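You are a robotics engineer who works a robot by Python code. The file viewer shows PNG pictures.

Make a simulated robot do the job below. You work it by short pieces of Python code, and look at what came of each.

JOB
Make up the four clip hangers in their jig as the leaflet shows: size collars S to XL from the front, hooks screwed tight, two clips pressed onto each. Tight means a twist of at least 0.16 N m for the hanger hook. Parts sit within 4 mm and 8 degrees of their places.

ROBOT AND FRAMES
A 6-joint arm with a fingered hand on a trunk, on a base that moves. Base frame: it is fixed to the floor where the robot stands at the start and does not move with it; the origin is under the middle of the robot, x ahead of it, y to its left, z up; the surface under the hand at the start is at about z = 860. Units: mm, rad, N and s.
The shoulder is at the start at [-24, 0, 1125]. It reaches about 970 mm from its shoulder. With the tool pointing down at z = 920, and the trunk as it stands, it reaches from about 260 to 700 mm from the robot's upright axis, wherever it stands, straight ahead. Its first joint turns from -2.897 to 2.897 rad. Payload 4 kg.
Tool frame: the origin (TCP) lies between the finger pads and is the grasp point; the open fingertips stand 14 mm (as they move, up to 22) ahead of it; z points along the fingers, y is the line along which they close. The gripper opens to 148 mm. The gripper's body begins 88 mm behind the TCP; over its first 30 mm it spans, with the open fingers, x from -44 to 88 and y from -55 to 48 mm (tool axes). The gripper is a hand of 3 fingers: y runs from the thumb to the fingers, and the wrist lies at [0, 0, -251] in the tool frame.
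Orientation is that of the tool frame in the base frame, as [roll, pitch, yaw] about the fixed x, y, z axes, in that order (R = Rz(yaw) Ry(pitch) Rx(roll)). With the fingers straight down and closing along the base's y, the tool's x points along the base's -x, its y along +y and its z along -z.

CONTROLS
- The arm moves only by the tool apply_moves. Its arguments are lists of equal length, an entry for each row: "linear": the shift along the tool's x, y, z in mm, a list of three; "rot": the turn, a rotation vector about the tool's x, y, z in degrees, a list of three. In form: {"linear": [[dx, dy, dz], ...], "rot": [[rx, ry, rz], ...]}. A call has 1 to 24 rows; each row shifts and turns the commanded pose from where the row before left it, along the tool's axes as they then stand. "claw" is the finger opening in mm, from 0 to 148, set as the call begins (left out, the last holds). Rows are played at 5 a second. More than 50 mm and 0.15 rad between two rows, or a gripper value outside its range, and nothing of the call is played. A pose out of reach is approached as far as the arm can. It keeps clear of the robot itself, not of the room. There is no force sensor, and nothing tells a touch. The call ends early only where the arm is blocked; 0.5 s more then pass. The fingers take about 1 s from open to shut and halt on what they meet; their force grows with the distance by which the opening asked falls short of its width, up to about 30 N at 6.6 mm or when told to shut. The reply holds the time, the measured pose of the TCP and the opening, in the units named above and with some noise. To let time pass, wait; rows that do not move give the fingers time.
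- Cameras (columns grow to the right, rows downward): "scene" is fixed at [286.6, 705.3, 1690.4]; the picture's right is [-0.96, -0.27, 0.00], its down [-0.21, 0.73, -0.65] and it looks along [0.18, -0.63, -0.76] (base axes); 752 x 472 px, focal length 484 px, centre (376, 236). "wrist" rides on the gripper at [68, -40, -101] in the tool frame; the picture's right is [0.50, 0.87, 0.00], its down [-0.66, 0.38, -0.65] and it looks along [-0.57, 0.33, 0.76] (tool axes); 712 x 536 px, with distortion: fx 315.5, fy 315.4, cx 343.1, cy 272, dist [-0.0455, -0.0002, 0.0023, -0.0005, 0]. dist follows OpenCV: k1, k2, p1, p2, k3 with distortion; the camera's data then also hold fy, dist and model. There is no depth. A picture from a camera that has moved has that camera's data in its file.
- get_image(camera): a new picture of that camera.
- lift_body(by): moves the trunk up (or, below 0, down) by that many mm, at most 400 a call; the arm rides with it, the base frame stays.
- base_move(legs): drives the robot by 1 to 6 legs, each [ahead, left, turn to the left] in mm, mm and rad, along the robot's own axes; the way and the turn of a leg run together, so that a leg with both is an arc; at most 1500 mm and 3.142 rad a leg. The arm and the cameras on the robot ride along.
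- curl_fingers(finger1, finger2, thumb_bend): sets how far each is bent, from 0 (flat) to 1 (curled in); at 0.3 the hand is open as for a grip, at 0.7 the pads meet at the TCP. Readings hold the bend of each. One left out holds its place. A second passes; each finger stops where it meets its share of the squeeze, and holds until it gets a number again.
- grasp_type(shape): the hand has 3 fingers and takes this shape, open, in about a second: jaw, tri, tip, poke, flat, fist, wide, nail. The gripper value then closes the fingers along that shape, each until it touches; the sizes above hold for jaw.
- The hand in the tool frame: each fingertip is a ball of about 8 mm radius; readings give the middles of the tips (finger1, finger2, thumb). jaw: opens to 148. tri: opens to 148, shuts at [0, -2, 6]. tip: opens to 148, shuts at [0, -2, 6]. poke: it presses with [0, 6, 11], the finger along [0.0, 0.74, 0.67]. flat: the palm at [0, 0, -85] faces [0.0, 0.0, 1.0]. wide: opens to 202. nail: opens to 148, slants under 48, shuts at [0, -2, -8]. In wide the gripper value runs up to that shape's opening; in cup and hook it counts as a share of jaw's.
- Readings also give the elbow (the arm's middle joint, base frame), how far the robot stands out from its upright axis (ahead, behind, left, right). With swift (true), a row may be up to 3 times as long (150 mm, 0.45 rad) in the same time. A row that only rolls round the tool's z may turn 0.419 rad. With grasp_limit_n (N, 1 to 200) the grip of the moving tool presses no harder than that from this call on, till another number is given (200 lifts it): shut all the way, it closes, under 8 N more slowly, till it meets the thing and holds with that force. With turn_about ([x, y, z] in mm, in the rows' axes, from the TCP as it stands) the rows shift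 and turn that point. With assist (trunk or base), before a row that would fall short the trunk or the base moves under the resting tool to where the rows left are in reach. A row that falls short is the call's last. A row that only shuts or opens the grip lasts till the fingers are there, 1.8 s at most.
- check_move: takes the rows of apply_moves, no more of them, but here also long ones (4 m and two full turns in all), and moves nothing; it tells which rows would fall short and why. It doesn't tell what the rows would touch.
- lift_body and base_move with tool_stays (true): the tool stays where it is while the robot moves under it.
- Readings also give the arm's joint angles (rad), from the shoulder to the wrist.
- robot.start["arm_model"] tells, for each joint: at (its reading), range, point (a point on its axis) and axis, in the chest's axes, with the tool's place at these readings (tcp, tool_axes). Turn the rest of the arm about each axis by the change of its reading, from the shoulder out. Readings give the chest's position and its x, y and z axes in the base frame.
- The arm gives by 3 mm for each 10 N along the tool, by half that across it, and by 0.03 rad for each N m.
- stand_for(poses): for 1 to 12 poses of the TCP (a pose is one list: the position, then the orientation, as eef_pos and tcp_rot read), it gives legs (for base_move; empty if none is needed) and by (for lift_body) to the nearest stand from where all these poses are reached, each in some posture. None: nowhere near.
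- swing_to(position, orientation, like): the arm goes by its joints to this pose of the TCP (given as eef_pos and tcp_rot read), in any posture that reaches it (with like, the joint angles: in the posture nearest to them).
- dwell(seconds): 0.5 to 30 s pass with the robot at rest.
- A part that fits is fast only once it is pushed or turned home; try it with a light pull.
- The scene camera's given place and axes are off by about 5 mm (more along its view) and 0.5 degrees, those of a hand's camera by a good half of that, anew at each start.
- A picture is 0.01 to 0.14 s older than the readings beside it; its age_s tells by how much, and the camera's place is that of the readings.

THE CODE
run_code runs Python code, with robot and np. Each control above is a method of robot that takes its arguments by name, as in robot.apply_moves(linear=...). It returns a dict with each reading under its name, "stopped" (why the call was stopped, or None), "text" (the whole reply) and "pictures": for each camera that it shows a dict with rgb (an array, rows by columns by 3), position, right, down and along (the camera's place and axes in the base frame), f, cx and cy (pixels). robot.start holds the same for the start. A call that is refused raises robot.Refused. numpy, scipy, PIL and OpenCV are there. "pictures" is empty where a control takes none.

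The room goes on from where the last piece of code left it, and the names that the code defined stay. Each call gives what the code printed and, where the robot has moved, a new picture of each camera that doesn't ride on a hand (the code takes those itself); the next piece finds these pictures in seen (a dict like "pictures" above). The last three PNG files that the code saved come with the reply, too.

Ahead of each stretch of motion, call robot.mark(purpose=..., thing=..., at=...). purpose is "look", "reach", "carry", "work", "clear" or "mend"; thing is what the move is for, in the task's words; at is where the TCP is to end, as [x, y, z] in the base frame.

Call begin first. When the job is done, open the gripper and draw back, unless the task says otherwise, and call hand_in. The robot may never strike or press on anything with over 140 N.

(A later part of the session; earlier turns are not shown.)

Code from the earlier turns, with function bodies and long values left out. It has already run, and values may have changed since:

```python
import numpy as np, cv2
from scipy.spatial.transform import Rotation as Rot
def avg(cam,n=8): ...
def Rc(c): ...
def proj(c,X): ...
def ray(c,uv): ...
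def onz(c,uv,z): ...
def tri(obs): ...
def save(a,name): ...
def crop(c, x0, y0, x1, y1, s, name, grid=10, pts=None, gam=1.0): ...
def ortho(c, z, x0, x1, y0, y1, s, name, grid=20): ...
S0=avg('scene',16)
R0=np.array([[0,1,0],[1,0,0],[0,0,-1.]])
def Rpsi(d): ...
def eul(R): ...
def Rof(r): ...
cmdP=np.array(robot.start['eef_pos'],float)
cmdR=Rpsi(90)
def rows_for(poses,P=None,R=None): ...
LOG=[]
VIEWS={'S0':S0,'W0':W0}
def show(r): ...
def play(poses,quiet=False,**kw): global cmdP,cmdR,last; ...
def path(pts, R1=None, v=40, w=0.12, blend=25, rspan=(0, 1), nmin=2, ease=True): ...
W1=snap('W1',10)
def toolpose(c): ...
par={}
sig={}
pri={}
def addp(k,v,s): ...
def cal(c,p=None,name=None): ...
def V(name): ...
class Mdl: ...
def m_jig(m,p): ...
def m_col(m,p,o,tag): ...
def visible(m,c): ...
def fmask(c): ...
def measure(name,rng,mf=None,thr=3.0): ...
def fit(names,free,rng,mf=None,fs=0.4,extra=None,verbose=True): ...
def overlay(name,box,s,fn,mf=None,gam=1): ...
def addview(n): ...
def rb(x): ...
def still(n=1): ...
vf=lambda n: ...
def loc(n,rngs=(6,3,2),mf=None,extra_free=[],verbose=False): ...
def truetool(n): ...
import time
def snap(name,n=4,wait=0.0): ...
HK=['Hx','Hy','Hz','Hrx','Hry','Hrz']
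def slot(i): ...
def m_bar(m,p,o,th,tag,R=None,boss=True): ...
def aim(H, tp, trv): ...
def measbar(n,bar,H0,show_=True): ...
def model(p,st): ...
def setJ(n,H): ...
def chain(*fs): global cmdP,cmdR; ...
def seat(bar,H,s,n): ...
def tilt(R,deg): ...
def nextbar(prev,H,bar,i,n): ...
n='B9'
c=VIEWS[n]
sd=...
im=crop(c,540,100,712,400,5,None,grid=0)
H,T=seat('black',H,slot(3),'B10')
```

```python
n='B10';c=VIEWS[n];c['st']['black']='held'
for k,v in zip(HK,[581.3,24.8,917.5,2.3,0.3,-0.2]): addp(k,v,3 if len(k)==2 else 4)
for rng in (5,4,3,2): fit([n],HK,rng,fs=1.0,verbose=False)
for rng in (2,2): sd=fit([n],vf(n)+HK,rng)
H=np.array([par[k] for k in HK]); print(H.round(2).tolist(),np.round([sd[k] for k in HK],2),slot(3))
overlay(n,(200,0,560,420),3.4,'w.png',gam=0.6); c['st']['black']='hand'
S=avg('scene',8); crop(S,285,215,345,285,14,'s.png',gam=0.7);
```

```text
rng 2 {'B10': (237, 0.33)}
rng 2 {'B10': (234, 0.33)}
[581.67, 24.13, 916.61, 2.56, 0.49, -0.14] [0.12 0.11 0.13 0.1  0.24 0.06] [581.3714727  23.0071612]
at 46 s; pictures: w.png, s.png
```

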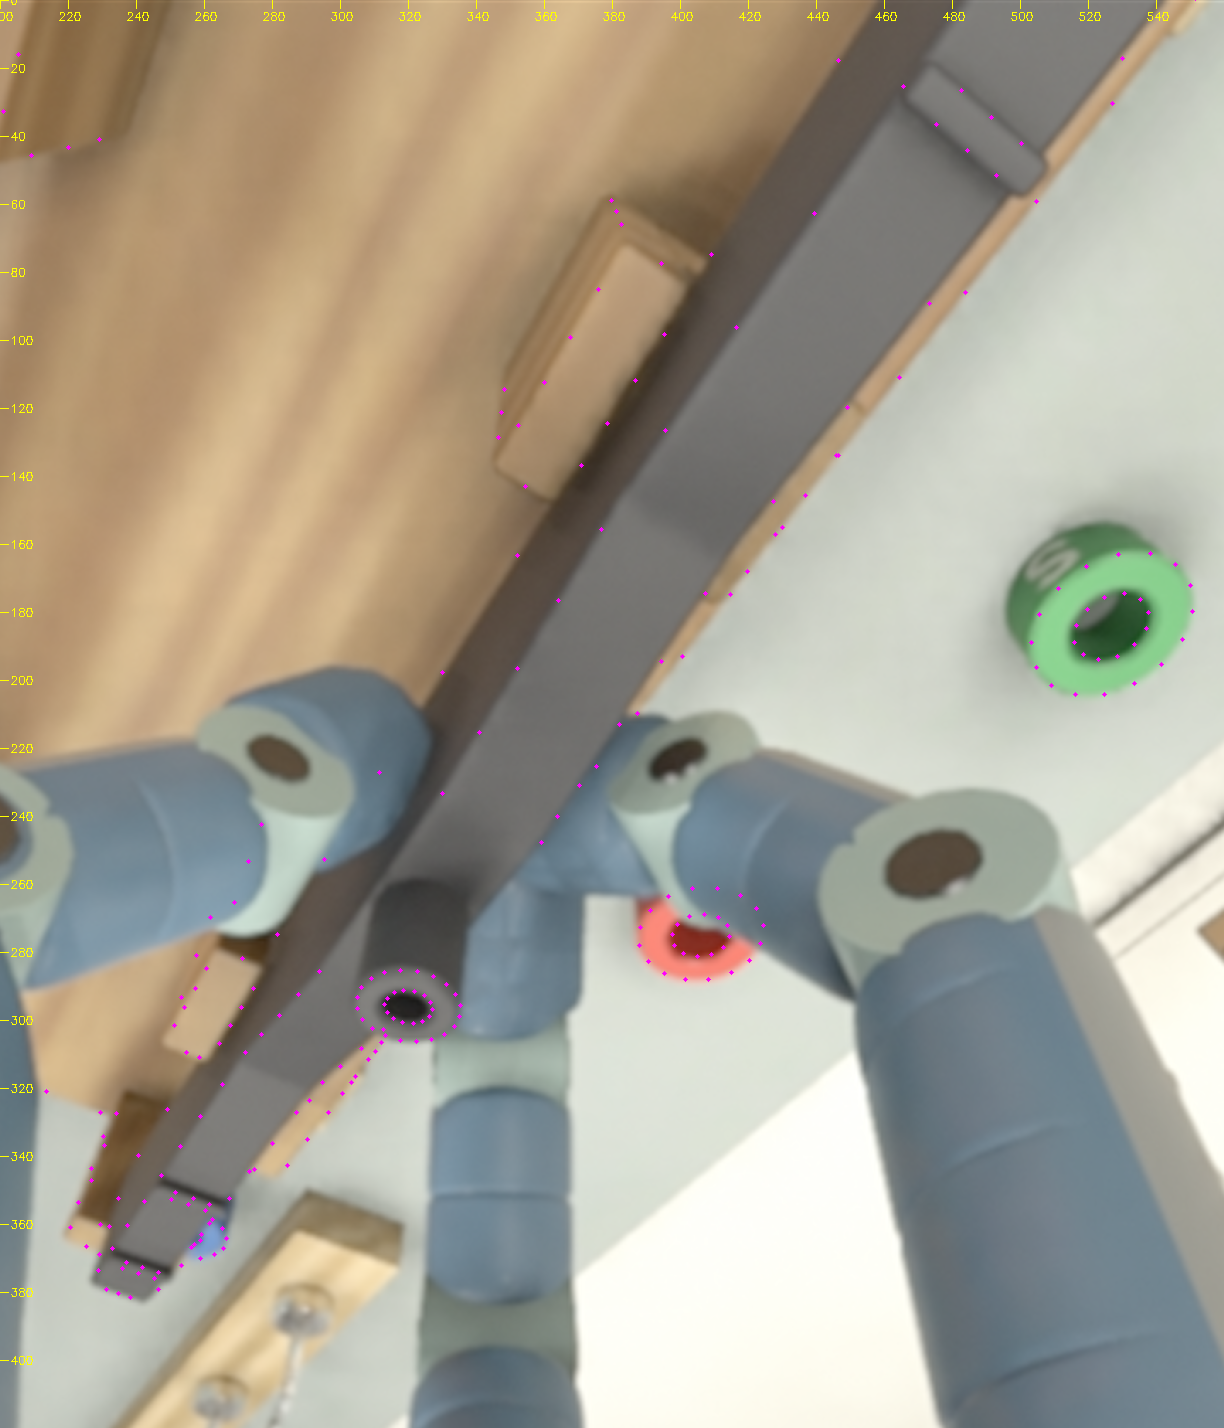

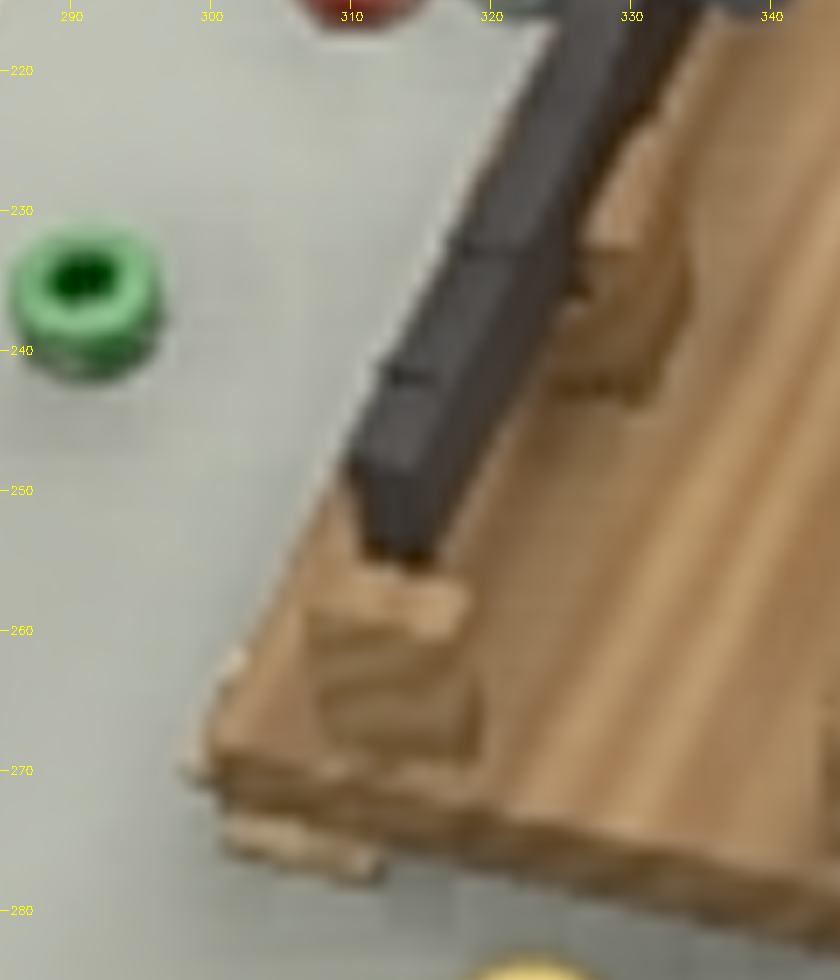

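```python
robot.mark(purpose='mend',thing='black hanger body',at=(cmdP+[0,-1.5,0]).tolist())
s=slot(3); Hc=H.copy(); Hc[2]-=4.5   # where the bar would be without the load
p1,R1=aim(Hc,[s[0],s[1]-0.5,917.6],[2.0,0,par['jth']]); p2,R2=aim(Hc,[s[0],s[1]-0.4,911.5],[0,0,par['jth']])
r=play(chain(lambda:path([p1],R1,v=3,nmin=3),lambda:path([p2],R2,v=2.5,nmin=4)))
H,T=measbar('B11','black',[s[0],s[1]+0.7,911.7,0,0,-0.1])
```

```text
t 47.4 pos [587.4, 26.8, 937.8] err [0.3 1.1 3.6] roterr [ 0.33 -0.28 -0.17] grip 15.6 bend [0.71, 0.71, 0.65] stop None
   tips [[5.3, 5.8, 2.9], [-5.1, 6.7, 1.7], [0.1, -15.6, 5.0]] q [-0.068, 0.738, 0.0, 1.258, -0.079, 1.061, 0.105]
n 73 tool-cmd [ 0.54 -0.86  2.79] bar [581.63, 22.64, 913.82, -0.05, 0.5, -0.2] off [ -6.    -2.18 -23.15] sd [0.11 0.11 0.14 0.1  0.22 0.06]
at 47 s; pictures: scene, w.png
```

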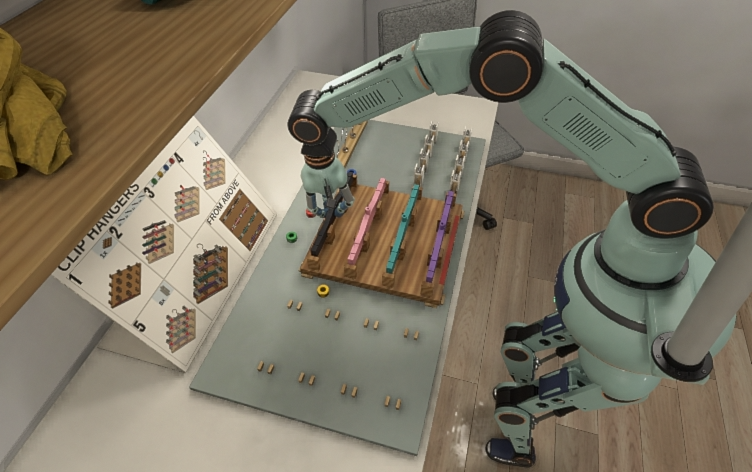

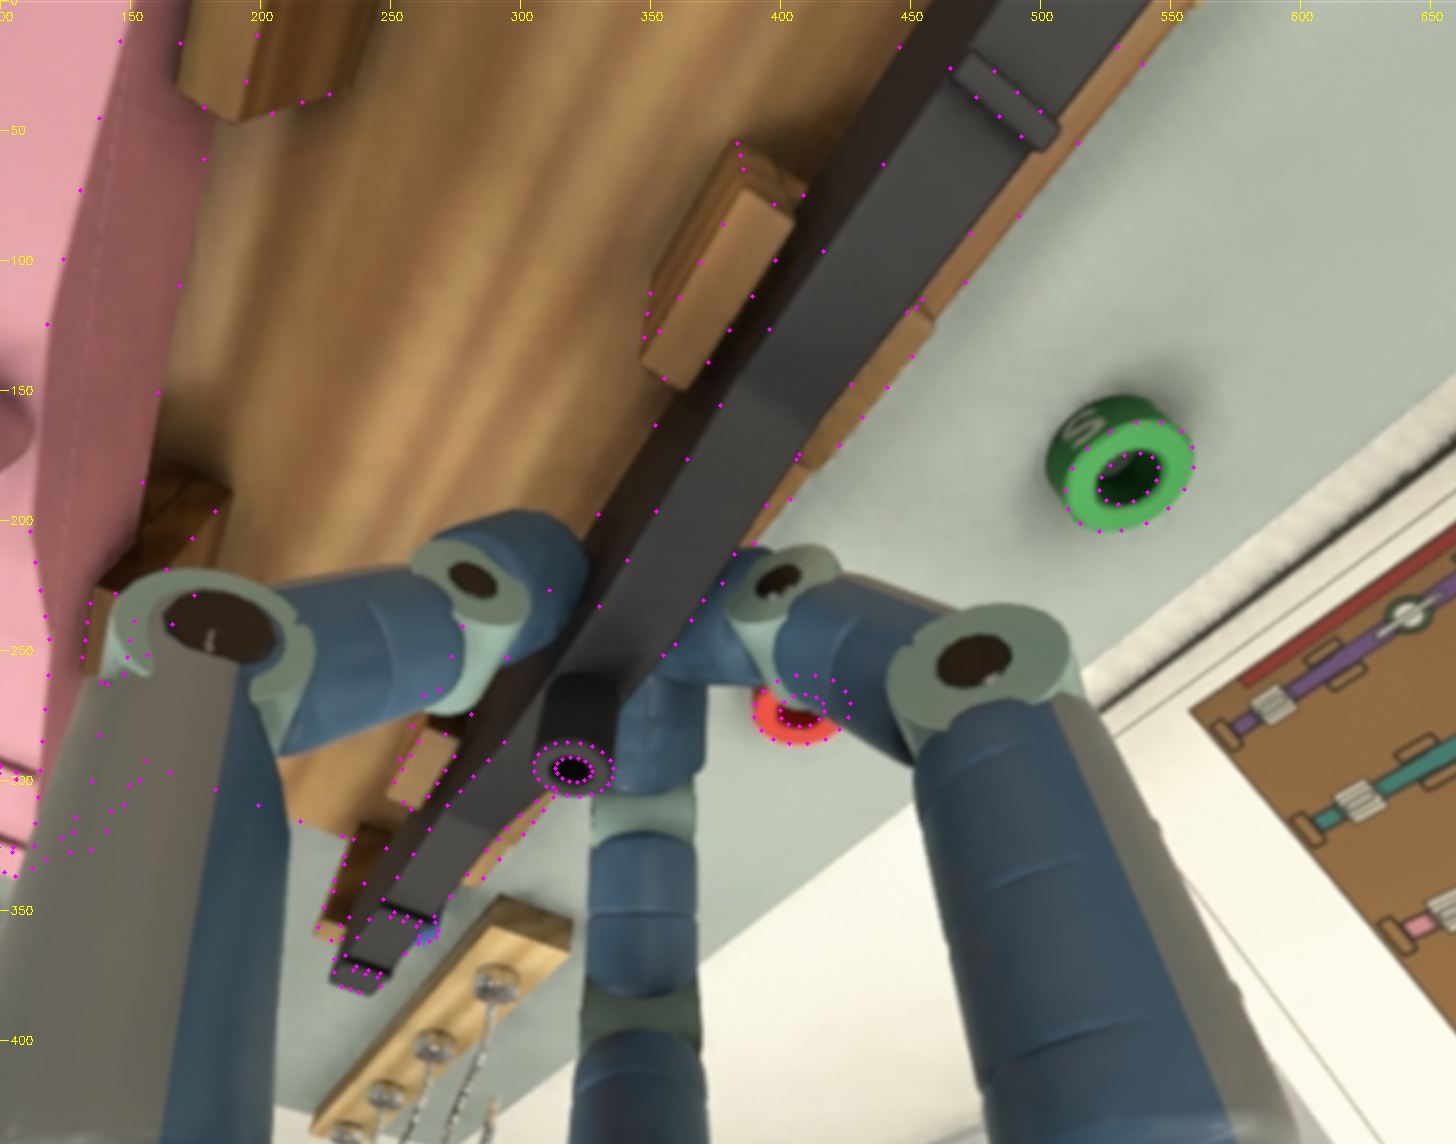

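```python
setJ('black',H)
def inplane(c,uv,az,off):
    P_,R_=toolpose(c); cc=cal(c); o=R_.T@(cc['position']-P_); d=R_.T@ray(cc,uv); a=np.radians(az); e=np.array([np.cos(a),np.sin(a),0]); n=np.array([-np.sin(a),np.cos(a),0]); n*=np.sign(n@o)
    X=o+d*(off-n@o)/(n@d); return round(X@e,1),round(X[2],1)
for nm,kn,di,kt,dt in (('W0',(601,230.5),(573.5,151),(88,228),(109.5,149.5)),('W1',(603,230),(529.5,166),(74,228),(177,179.5)),('W2',(541.5,235),(459,192),(139.5,232),(245,207)),('B5',(484,250.5),(405,220.5),(184,240),(281.5,222.5))):
    print(nm,VIEWS[nm].get('tips',robot.start['fingertips'])[0],'f1',inplane(VIEWS[nm],kn,30,10),inplane(VIEWS[nm],di,30,9),'thumb',inplane(VIEWS[nm],kt,-90,10),inplane(VIEWS[nm],dt,-90,9))
# pose priors: mean of given camera pose, reading and command
def viewprior(n,s=0.55,usecmd=True):
    c=VIEWS[n]; T,R=toolpose(c); L=[T,c['eef']]+([c['cmdP']] if usecmd and 'cmdP' in c else []); d=np.mean(L,0)-T
    for a,v in zip('xyz',d): pri[n+'_t'+a]=v; sig[n+'_t'+a]=s; sig[n+'_r'+a]=0.09
W1['eef']=np.array([378,100,1075.])
GV=['W0','W1','W2','W3','B1','B2','W5','B5','B7g','B7','B9g','B9','B11']
for n in GV: viewprior(n,usecmd=(n!='B11'))
for n in ['B1','B2','B5','B7','B9','B11']:
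    VIEWS[n]['mask']=[[(440,0),(550,0),(385,230),(320,330),(245,400),(215,385),(310,215)]]
gl=[k for k in par if '_' not in k and k not in HK+['ra'] and not k.startswith('blackJ')]
par['z0']=par['z0']
t0=time.time()
for rng in (2,): sd=fit(['S0']+GV,gl+sum([vf(n) for n in GV],[]),rng)
print(time.time()-t0); print({k:(round(float(par[k]),2),round(float(sd[k]),2)) for k in gl})
for n in GV[1:]: print(n,(truetool(n)[0]-VIEWS[n]['cmdP']).round(2),(truetool(n)[0]-VIEWS[n]['eef']).round(2))
```

```text
W0 [71.2, 41.3, 5.5] f1 (np.float64(67.0), np.float64(-46.4)) (np.float64(78.6), np.float64(-14.3)) thumb (np.float64(66.7), np.float64(-45.0)) (np.float64(78.9), np.float64(-13.6))
W1 [49.9 28.8  5.7] f1 (np.float64(67.4), np.float64(-46.4)) (np.float64(67.6), np.float64(-12.0)) thumb (np.float64(68.6), np.float64(-46.4)) (np.float64(60.4), np.float64(-13.5))
W2 [26.8 15.8  5.3] f1 (np.float64(57.4), np.float64(-41.2)) (np.float64(47.4), np.float64(-8.9)) thumb (np.float64(58.4), np.float64(-40.5)) (np.float64(40.2), np.float64(-11.9))
B5 [6.9 6.7 2.4] f1 (np.float64(45.1), np.float64(-38.9)) (np.float64(28.8), np.float64(-10.8)) thumb (np.float64(49.6), np.float64(-37.5)) (np.float64(28.0), np.float64(-11.3))
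rng 2 {'S0': (1159, 0.18), 'W0': (885, 0.24), 'W1': (719, 0.2), 'W2': (476, 0.21), 'W3': (283, 0.23), 'B1': (240, 0.28), 'B2': (230, 0.27), 'W5': (161, 0.23), 'B5': (225, 0.19), 'B7g': (159, 0.27), 'B7': (189, 0.16), 'B9g': (132, 0.25), 'B9': (117, 0.17), 'B11': (119, 0.19)}
76.48211550712585
{'wtx': (-0.65, 0.36), 'wrx': (0.09, 0.03), 'stx': (-2.01, 1.27), 'srx': (-0.1, 0.06), 'wty': (0.25, 0.6), 'wry': (-0.33, 0.04), 'sty': (-1.44, 1.22), 'sry': (0.1, 0.07), 'wtz': (4.26, 0.68), 'wrz': (-0.02, 0.05), 'stz': (-9.68, 0.93), 'srz': (-0.0, 0.06), 'jx': (461.26, 0.27), 'jy': (23.22, 0.3), 'jth': (-0.03, 0.06), 'bx': (149.51, 0.08), 'by': (139.6, 0.1), 'zb': (888.08, 0.83), 'pitch': (79.99, 0.03), 'py': (50.03, 0.04), 'ph': (11.69, 0.03), 'sw': (6.78, 0.05), 'wt': (7.46, 0.06), 'zf': (912.02, 0.85), 'zt': (928.3, 0.83), 'si': (126.13, 0.07), 'st': (9.3, 0.07), 'sh': (11.59, 0.04), 'zs': (922.25, 0.83), 'rb': (-138.96, 0.1), 'ry': (99.94, 0.24), 'L': (124.69, 0.1), 't': (5.78, 0.02), 'z0': (869.61, 0.83), 'z1': (894.29, 0.83), 'z2': (903.36, 1.46), 'h1': (12.06, 4.76), 'h2': (47.09, 0.37), 'rbo': (5.44, 0.02), 'zbo': (916.86, 0.84), 'rho': (2.37, 0.02), 'm1': (81.46, 0.07), 'm2': (108.48, 0.11), 'cro': (11.85, 0.05), 'cri': (5.63, 0.06), 'zc': (882.42, 0.84), 'pinkx': (351.39, 0.39), 'pinky': (313.16, 0.35), 'pinkth': (0.04, 0.06), 'purplex': (431.32, 0.38), 'purpley': (313.13, 0.34), 'purpleth': (0.03, 0.06), 'blackx': (511.36, 0.39), 'blacky': (313.25, 0.34), 'blackth': (-0.02, 0.06), 'tealx': (591.28, 0.4), 'tealy': (313.29, 0.36), 'tealth': (-0.02, 0.07), 'yellowx': (547.4, 0.34), 'yellowy': (196.52, 0.34), 'greenx': (665.33, 0.32), 'greeny': (78.0, 0.37), 'redx': (650.81, 0.37), 'redy': (-6.27, 0.38), 'bluex': (600.79, 0.4), 'bluey': (-161.48, 0.39), 'mw': (1.09, 0.03),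 'mh': (2.55, 0.11), 'zJ': (913.55, 0.82), 'purpleJx': (341.22, 0.28), 'purpleJy': (23.82, 0.35), 'purpleJth': (0.21, 0.11), 'tealJx': (421.85, 0.28), 'tealJy': (23.89, 0.33), 'tealJth': (-0.0, 0.09), 'pinkJx': (501.91, 0.28), 'pinkJy': (24.01, 0.33), 'pinkJth': (-0.14, 0.1)}
W1 [-0.99  0.36  0.43] [-0.99  0.36  0.43]
W2 [ 0.06 -0.35 -0.18] [-0.64  0.95 -0.28]
W3 [0.07 0.06 0.28] [ 0.07  0.76 -0.02]
B1 [ 0.36 -0.46  0.88] [ 0.56 -0.38 -0.72]
B2 [ 0.48 -0.32  0.45] [ 0.67 -0.65 -1.26]
W5 [-0.31 -0.6   0.34] [-0.24  0.03 -0.26]
B5 [ 0.01 -0.3   0.3 ] [-0.27 -0.28 -0.5 ]
B7g [ 0.21 -0.39  1.08] [-0.49  0.85 -0.12]
B7 [-0.17 -0.36 -0.1 ] [-0.52  0.1  -0.8 ]
B9g [ 0.9   0.7  -0.43] [-0.58  0.68 -0.23]
B9 [-0.43 -0.38 -0.24] [ 0.04 -0.27 -1.14]
B11 [ 0.38 -0.09  2.6 ] [ 0.07 -1.2  -1.03]
at 47 s; pictures: none, as the robot has not moved
```

```python
par['blackJx']=pri['blackJx']=581.6;par['blackJy']=pri['blackJy']=23.4;par['blackJth']=pri['blackJth']=-0.1
robot.mark(purpose='clear',thing='black hanger body',at=(cmdP+[0,0,4]).tolist())
play(path([cmdP+[0,0,4]],v=3),claw=40,quiet=True)
g=np.array([par['greenx'],par['greeny']+0.2,884.2])
robot.mark(purpose='reach',thing='size collar S (green)',at=g.tolist())
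r=play(path([(cmdP[0],cmdP[1],995),(g[0],g[1],990),g],Rpsi(-30),v=32,blend=[20,30],rspan=(0.15,0.7)))
c=snap('C1',4,0.4); loc('C1'); print(truetool('C1')[0]-cmdP); overlay('C1',(0,0,712,536),2.2,'w.png');
```

```text
t 50.8 pos [665.9, 78.7, 886.2] err [0.6 0.5 2. ] roterr [-0.07 -0.13 -0.01] grip 40.9 bend [0.6, 0.6, 0.59] stop None
   tips [[23.8, 14.2, 5.7], [-24.4, 13.9, 5.9], [-0.2, -27.6, 6.0]] q [-0.115, 1.047, 0.0, 0.784, -0.017, 1.178, 0.644]
[0.06967702 0.47868162 1.36796737]
at 51 s; pictures: scene, w.png
```

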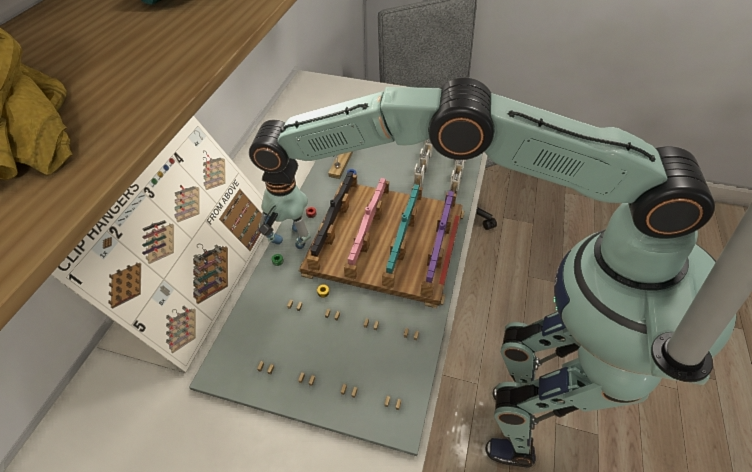

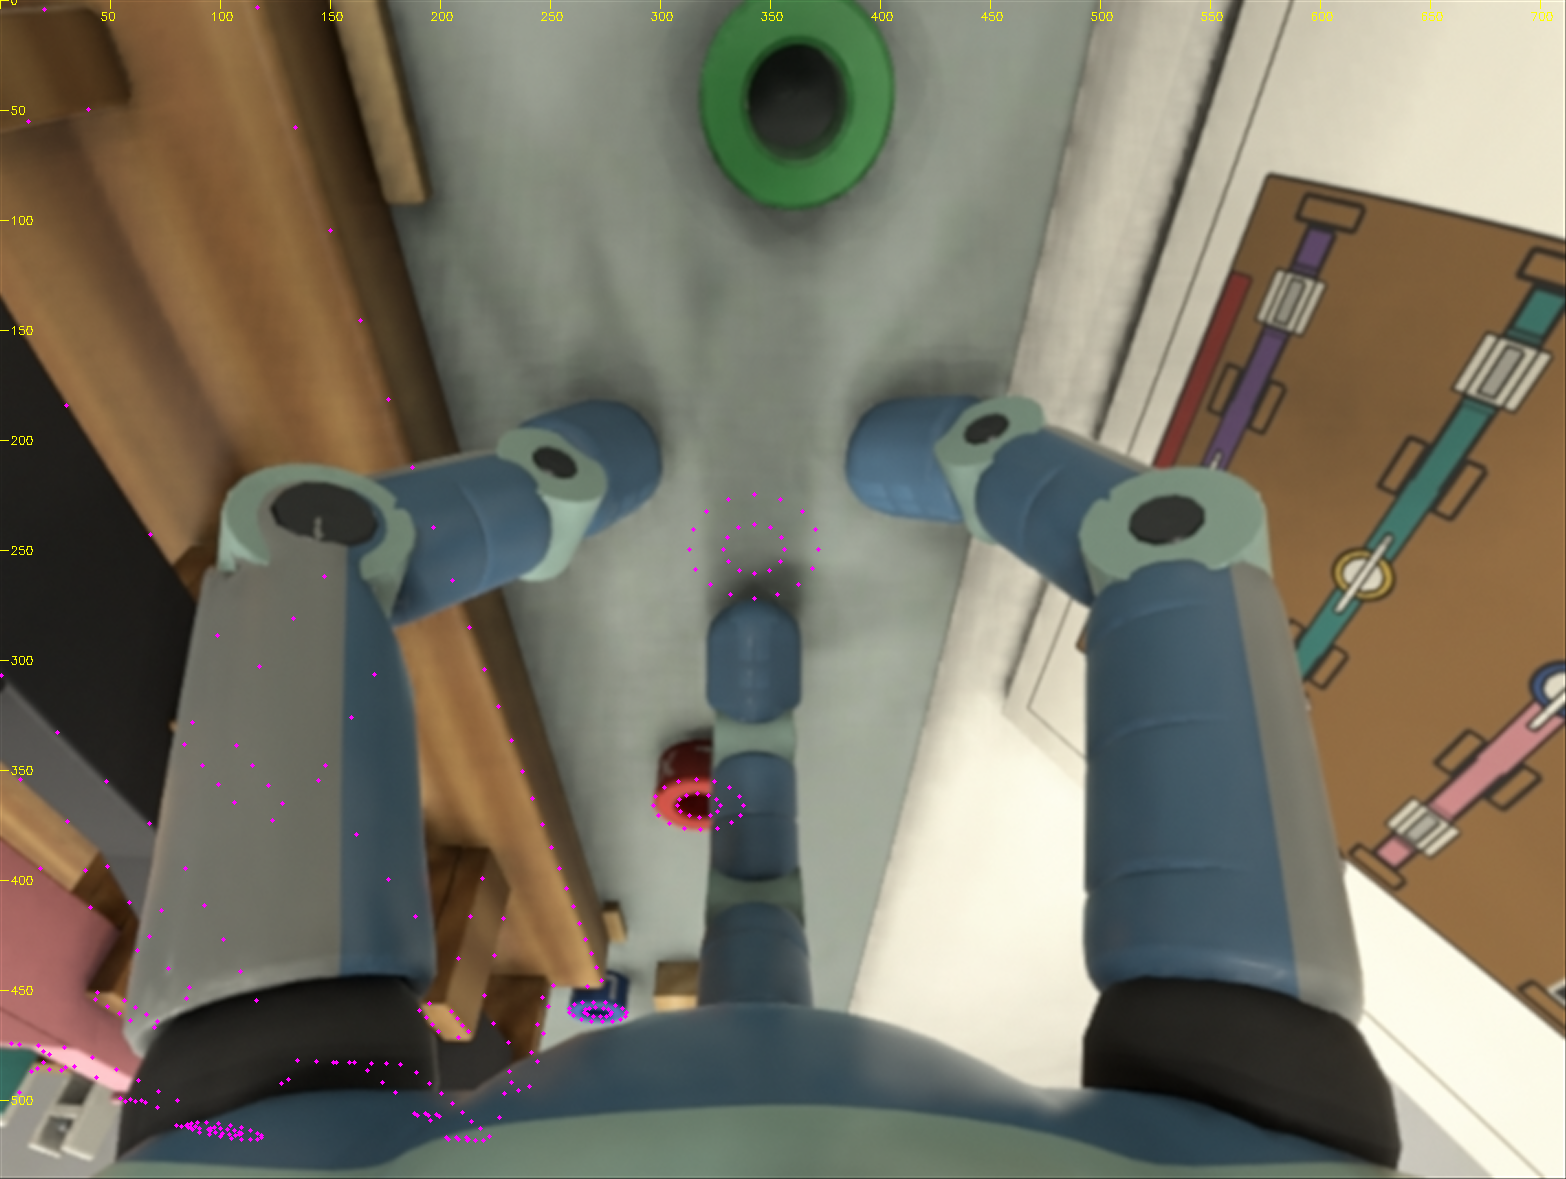

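```python
c=snap('C1',16); c['st']['green']='x'; loc('C1'); cc=V('C1')
a=crop(cc,300,0,420,110,7,None,gam=0.6); b=crop(V('B11'),485,130,595,230,7.7,None,gam=0.6)
save(np.hstack([a[:765],b[:765]]),'w.png')
print(onz(cc,(362,44),882.4),onz(cc,(362,44),869))
S=avg('scene',16); a=crop(S,262,244,294,274,22,None,grid=5); b=crop(S0,275,221,307,251,22,None,grid=5); save(np.hstack([a,b]),'s.png')
for L in LOG[-3:]: print(L[0],L[2]['text'])
```

```text
[670.36440057 147.08090186 882.4       ] [671.10921016 146.07353116 869.        ]
[587.08510392  25.68675791 934.17127235] clock: 47.4
eef_pos: [587.4, 26.8, 937.8]
tcp_rot: [-3.1, 0.06, 1.574]
grip_width: 15.6
shape: jaw
bend: [0.71, 0.71, 0.65]
fingertips: [[5.3, 5.8, 2.9], [-5.1, 6.7, 1.7], [0.1, -15.6, 5.0]]
joint angles: [-0.068, 0.738, 0.0, 1.258, -0.079, 1.061, 0.105]
elbow: [286.8, 16.3, 1337.0]
joints allow a turn about the tool's z of: [2.793, -2.967]
trunk travel left (down, up): [-275.0, 42.0]
robot x, y, heading: [-2.6, -0.9, -0.001]
stands out: [645.0, 278.0, 353.0, 260.0]
chest position: [-55.2, -0.8, 1130.5]
chest axes: [[0.9913, -0.0001, -0.1316], [0.0001, 1.0, 0.0001], [0.1316, -0.0001, 0.9913]]
[587.08510392  25.68675791 938.17127235] clock: 48.3
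eef_pos: [587.1, 25.2, 937.9]
tcp_rot: [-3.098, 0.063, 1.574]
grip_width: 38.5
shape: jaw
bend: [0.63, 0.63, 0.58]
fingertips: [[18.1, 12.5, 4.8], [-17.9, 11.0, 4.4], [-0.1, -28.7, 5.4]]
joint angles: [-0.068, 0.737, 0.0, 1.257, -0.079, 1.065, 0.105]
elbow: [284.5, 19.2, 1338.9]
joints allow a turn about the tool's z of: [2.793, -2.967]
trunk travel left (down, up): [-275.0, 42.0]
robot x, y, heading: [-2.6, -0.9, -0.001]
stands out: [646.0, 278.0, 353.0, 260.0]
chest position: [-54.1, 0.3, 1128.9]
chest axes: [[0.9912, 0.0, -0.1322], [0.0, 1.0, 0.0], [0.1322, 0.0, 0.9912]]
[665.33122944  78.20136917 884.2       ] clock: 50.8
eef_pos: [665.9, 78.7, 886.2]
tcp_rot: [3.139, 0.0, 1.047]
grip_width: 40.9
shape: jaw
bend: [0.6, 0.6, 0.59]
fingertips: [[23.8, 14.2, 5.7], [-24.4, 13.9, 5.9], [-0.2, -27.6, 6.0]]
joint angles: [-0.115, 1.047, 0.0, 0.784, -0.017, 1.178, 0.644]
elbow: [334.4, 39.3, 1233.1]
joints allow a turn about the tool's z of: [2.269, -3.665]
trunk travel left (down, up): [-275.0, 42.0]
robot x, y, heading: [-2.6, -0.9, -0.001]
stands out: [729.0, 278.0, 353.0, 260.0]
chest position: [-54.5, 0.2, 1129.0]
chest axes: [[0.9913, 0.0, -0.1317], [0.0, 1.0, 0.0001], [0.1317, -0.0001, 0.9913]]
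at 51 s; pictures: w.png, s.png
```

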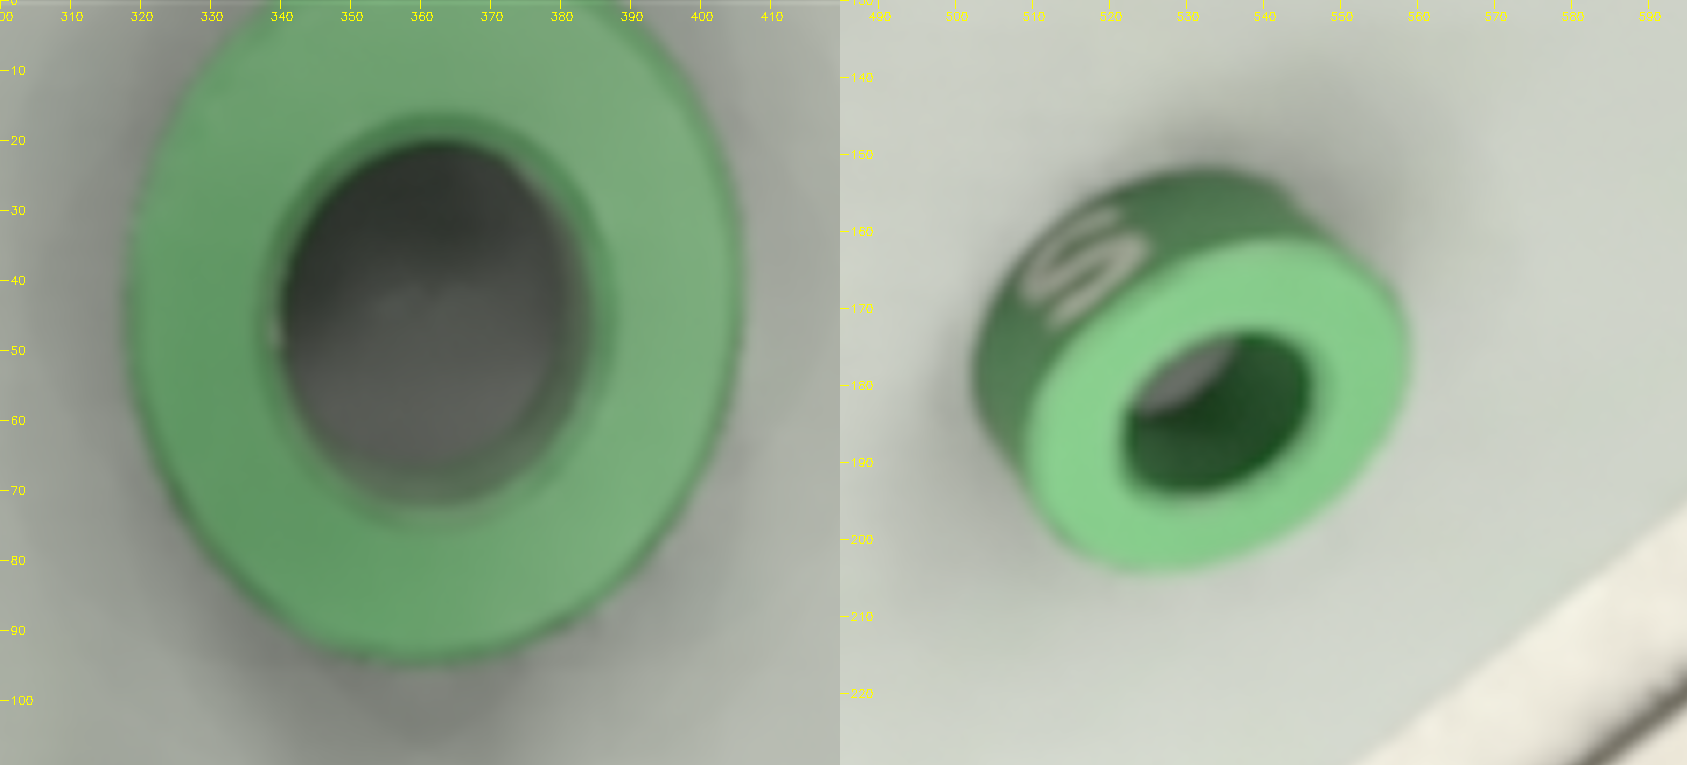

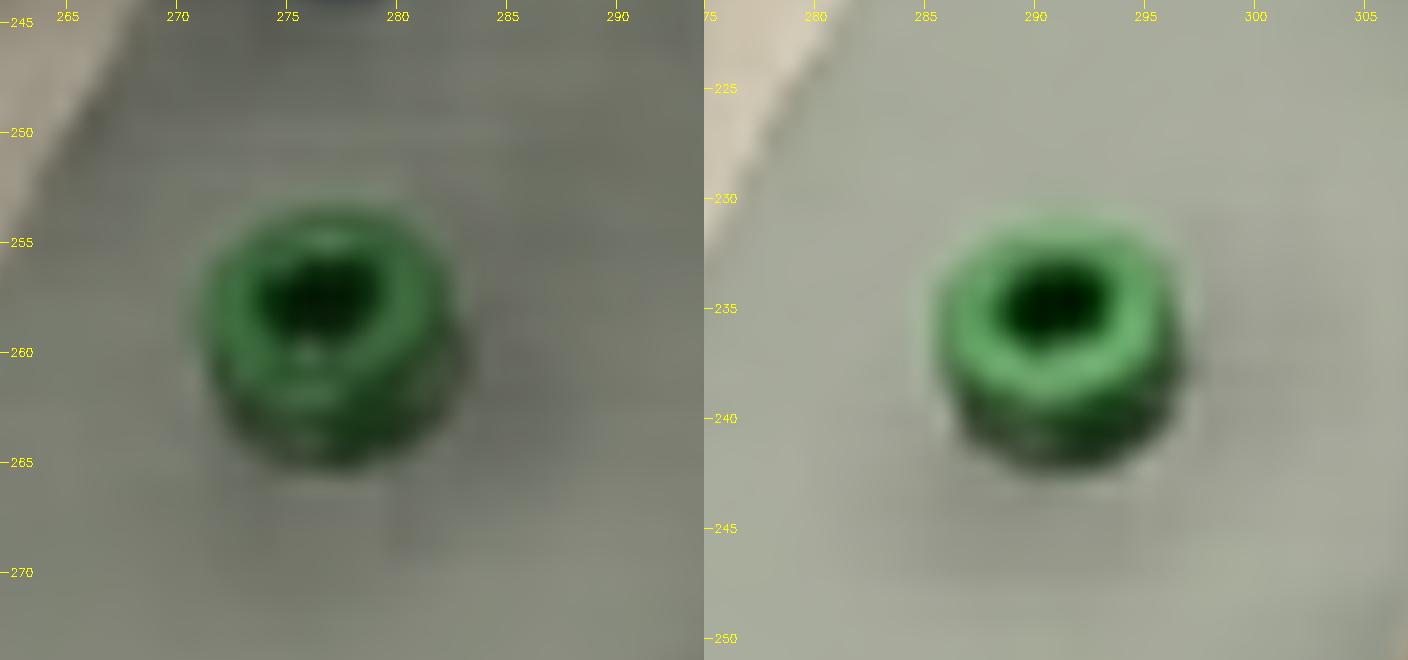

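```python
sv=(cmdP.copy(),cmdR.copy()); cmdP,cmdR=LOG[-2][0].copy(),LOG[-2][1].copy()
pp=path([(cmdP[0],cmdP[1],995),(g[0],g[1],990),g],Rpsi(-30),v=32,blend=[20,30],rspan=(0.15,0.7))
for p,R in pp: print(p.round(1),np.degrees(Rot.from_matrix(R@R0.T).as_rotvec()).round(1))
cmdP,cmdR=sv
ims=[]
for n,col in (('B7','green'),('B9','green'),('B10','green'),('B11','red'),('W2','yellow'),('W3','yellow'),('C1','red'),('B3','red')):
    cc=V(n); u=proj(cc,[par[col+'x'],par[col+'y'],877]); ims.append(crop(cc,round(u[0])-40,round(u[1])-40,round(u[0])+40,round(u[1])+40,5,None,grid=0,gam=0.7))
save(np.vstack([np.hstack(ims[:4]),np.hstack(ims[4:])]),'w.png')
```

```text
[587.1  25.7 945.5] [-3.8  2.6  0.3]
[587.1  25.7 965.1] [-3.8  2.6  0.3]
[591.9  28.9 990.4] [-3.3  2.3 -3.9]
[613.6  43.5 993.3] [ -2.5   1.8 -10.1]
[636.   58.5 991.9] [ -1.7   1.2 -16.4]
[657.2  72.7 985. ] [ -0.9   0.7 -22.6]
[665.3  78.2 960.9] [ -0.2   0.1 -28.8]
[665.3  78.2 933.9] [ -0.   0. -30.]
[665.3  78.2 907. ] [ -0.   0. -30.]
[665.3  78.2 890.4] [ -0.   0. -30.]
[665.3  78.2 884.2] [ -0.   0. -30.]
at 51 s; pictures: w.png
```

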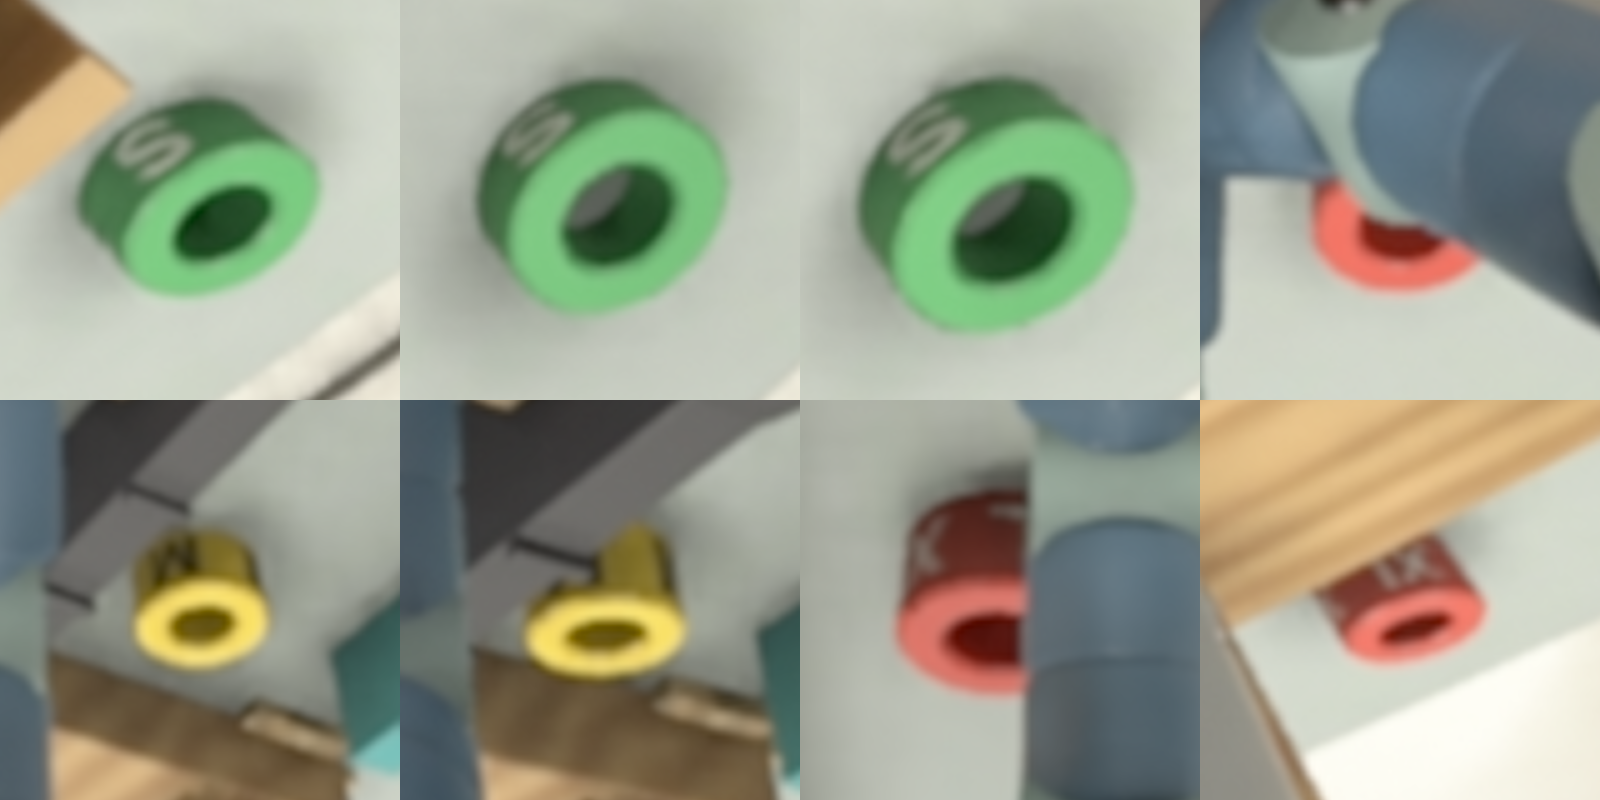

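```python
par['greenx']=pri['greenx']=670.4;par['greeny']=pri['greeny']=147.1
g=np.array([670.4,147.1,908])
pp=path([(cmdP[0],cmdP[1],918),(g[0],g[1]-8,918),g],v=16,blend=[14,8]); l,ro=rows_for(pp); print(robot.check_move(linear=l,rot=ro)['text'])
robot.mark(purpose='mend',thing='size collar S (green)',at=g.tolist())
r=play(pp,claw=48)
c=snap('C2',12,0.5); loc('C2',extra_free=['greenx','greeny']); print(truetool('C2')[0]-cmdP,par['greenx'],par['greeny']); overlay('C2',(0,0,712,536),2.2,'w.png');
crop(c,290,140,400,250,10,'w2.png',gam=0.7);
```

```text
every row is in reach
fingertips at the last pose, as now bent (base frame): [[695.0, 161.0, 903.0], [671.0, 120.0, 902.0], [646.0, 161.0, 903.0]]
t 52.9 pos [670.9, 146.6, 909.5] err [ 0.5 -0.5  1.5] roterr [-0.07 -0.13 -0.01] grip 49.8 bend [0.57, 0.57, 0.57] stop None
   tips [[28.9, 16.7, 6.4], [-28.4, 16.0, 5.5], [0.3, -31.7, 5.8]] q [-0.213, 1.11, 0.0, 0.588, -0.03, 1.312, 0.742]
[-0.32009592  0.38369766 -0.20702053] 670.1053286691331 146.94897818953422
at 53 s; pictures: scene, w.png, w2.png
```

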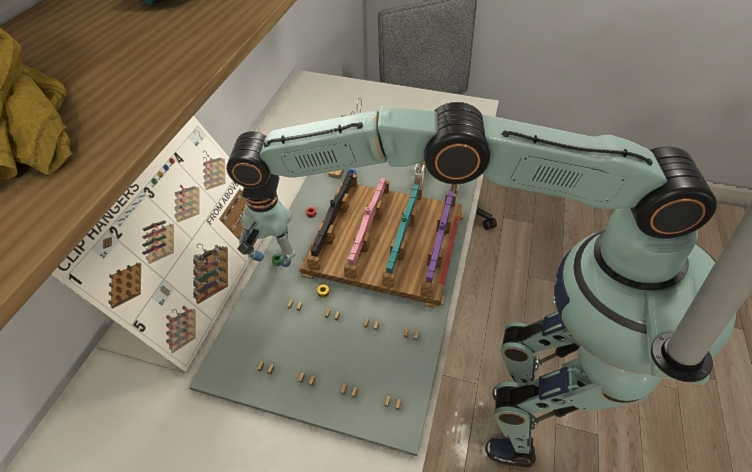

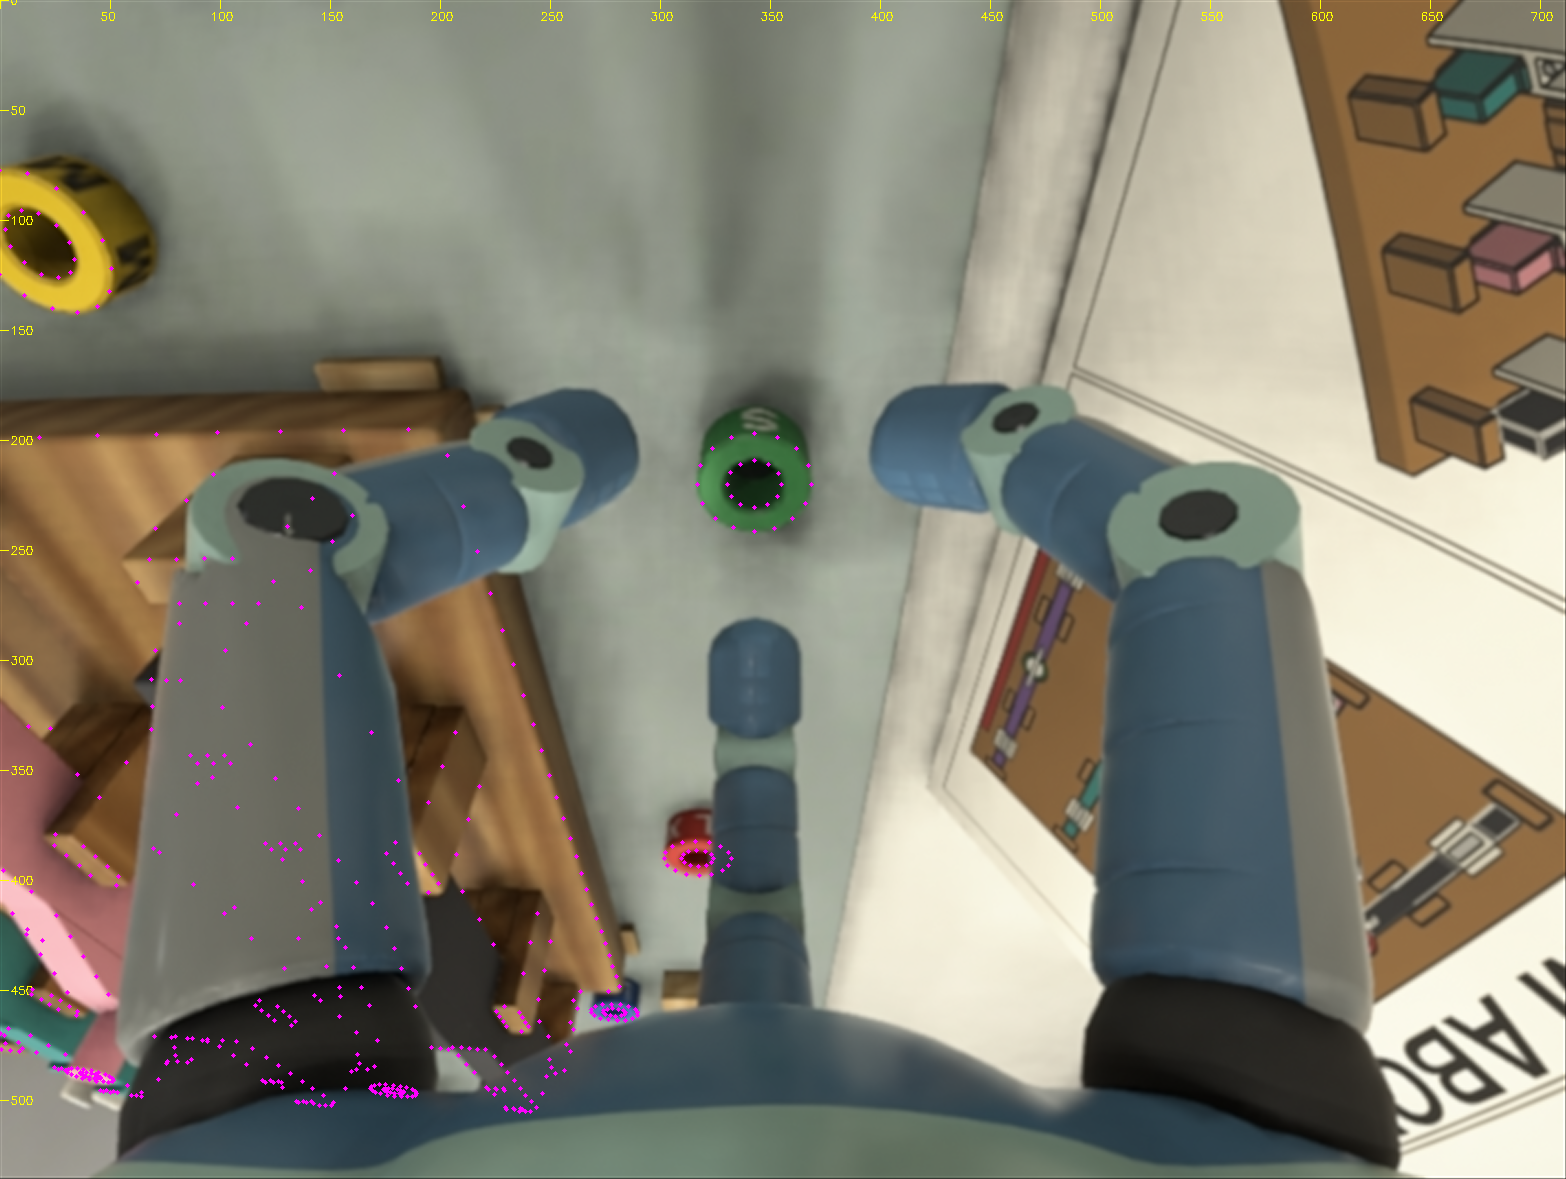

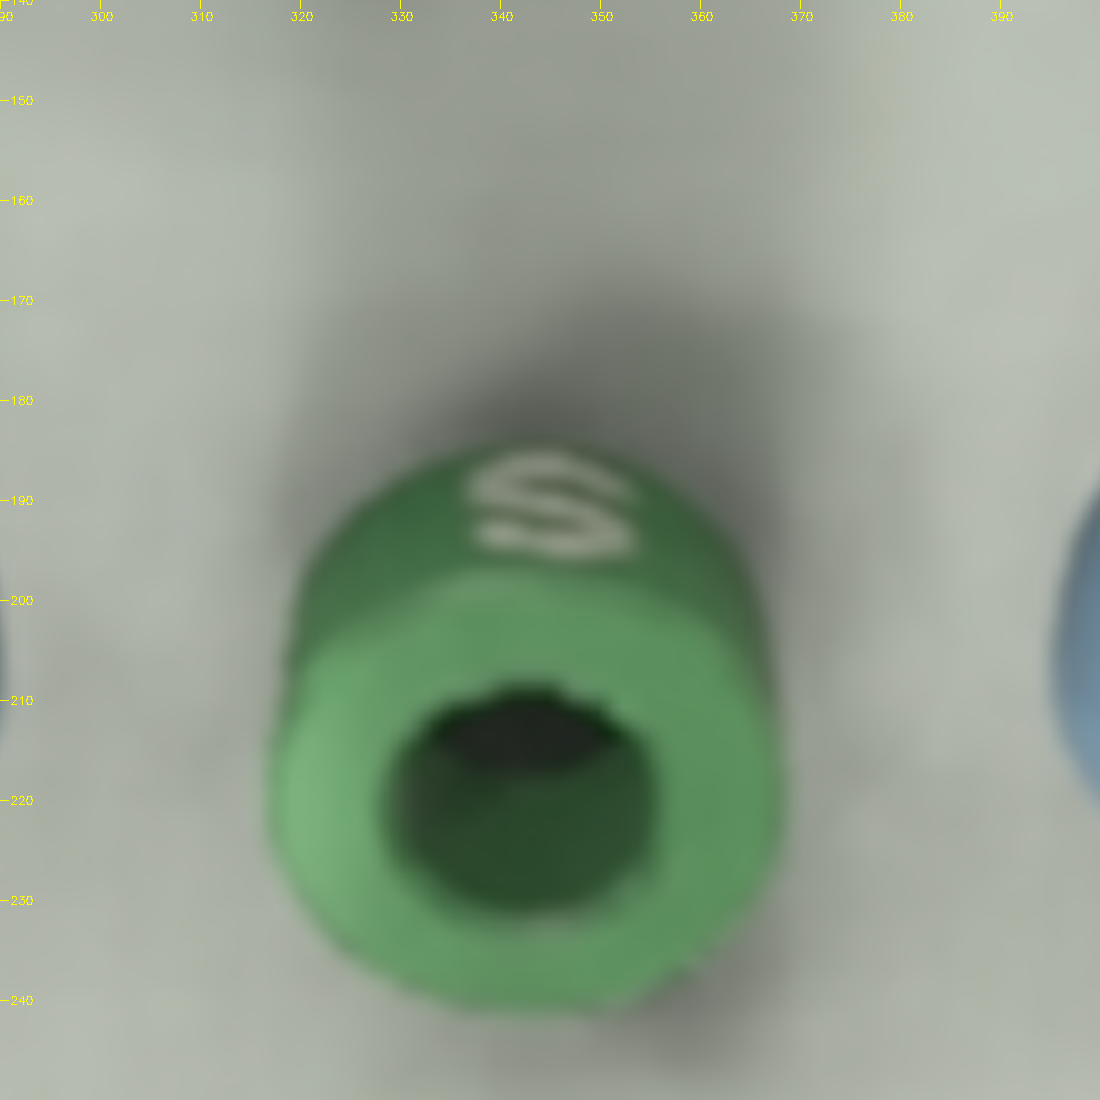

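```python
def samp(c,X,gam=0.8):
    uv=proj(c,X).astype(np.float32); im=cv2.remap(c['rgb'].astype(np.float32),uv[...,0],uv[...,1],cv2.INTER_CUBIC); return 255*(np.clip(im,0,255)/255)**gam
def colfit(n,xy):
    sv={k:(par[k],pri[k]) for k in ('greenx','greeny')}; par['greenx'],par['greeny']=xy; pri['greenx'],pri['greeny']=xy
    def mf(p,st): m=Mdl(); m.frame((p['greenx'],p['greeny'],p['zc'])); m.circ((0,0,0),12,48); return m.done()
    for rng in (3,2): fit([n],['greenx','greeny'],rng,mf=mf,verbose=False)
    o=np.array([par['greenx'],par['greeny']])
    for k,(a,b) in sv.items(): par[k]=a;pri[k]=b
    return o
tops=[];sides=[]
for n,xy in (('B7',(665.3,78)),('B9',(665.3,78)),('B11',(665.3,78)),('C2',(670.1,147)),('C1',(670.3,147))):
    o=colfit(n,xy); cc=V(n); d=cc['position'][:2]-o; az=np.arctan2(d[1],d[0]); print(n,o.round(2),np.degrees(az).round(),np.degrees(np.arctan2(np.linalg.norm(d),cc['position'][2]-882)).round())
    a,b=np.meshgrid(np.linspace(-14,14,336),np.linspace(-14,14,336)); e1=np.array([-np.sin(az),np.cos(az)]); e2=np.array([np.cos(az),np.sin(az)])
    im=samp(cc,np.dstack([o[0]+a*e1[0]+b*e2[0],o[1]+a*e1[1]+b*e2[1],0*a+par['zc']])).astype(np.uint8).copy()
    for rr in (6,7,12):
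        for t in np.arange(0,6.28,0.3): cv2.circle(im,(int(167.5+rr*12*np.cos(t)),int(167.5+rr*12*np.sin(t))),1,(255,0,255),-1)
    tops.append(im)
    a,z=np.meshgrid(az+np.linspace(-1.17,1.17,336),np.linspace(886,865,252))
    sides.append(samp(cc,np.dstack([o[0]+12*np.cos(a),o[1]+12*np.sin(a),z])))
save(np.vstack([np.hstack(tops),np.hstack(sides),np.hstack([s_[::-1,::-1] for s_ in sides])]),'w.png')
```

```text
B7 [665.21  78.03] 177.0 47.0
B9 [665.32  77.88] 175.0 33.0
B11 [665.36  77.76] 170.0 37.0
C2 [670.11 146.85] 91.0 32.0
C1 [670.41 146.39] 124.0 6.0
at 53 s; pictures: w.png
```

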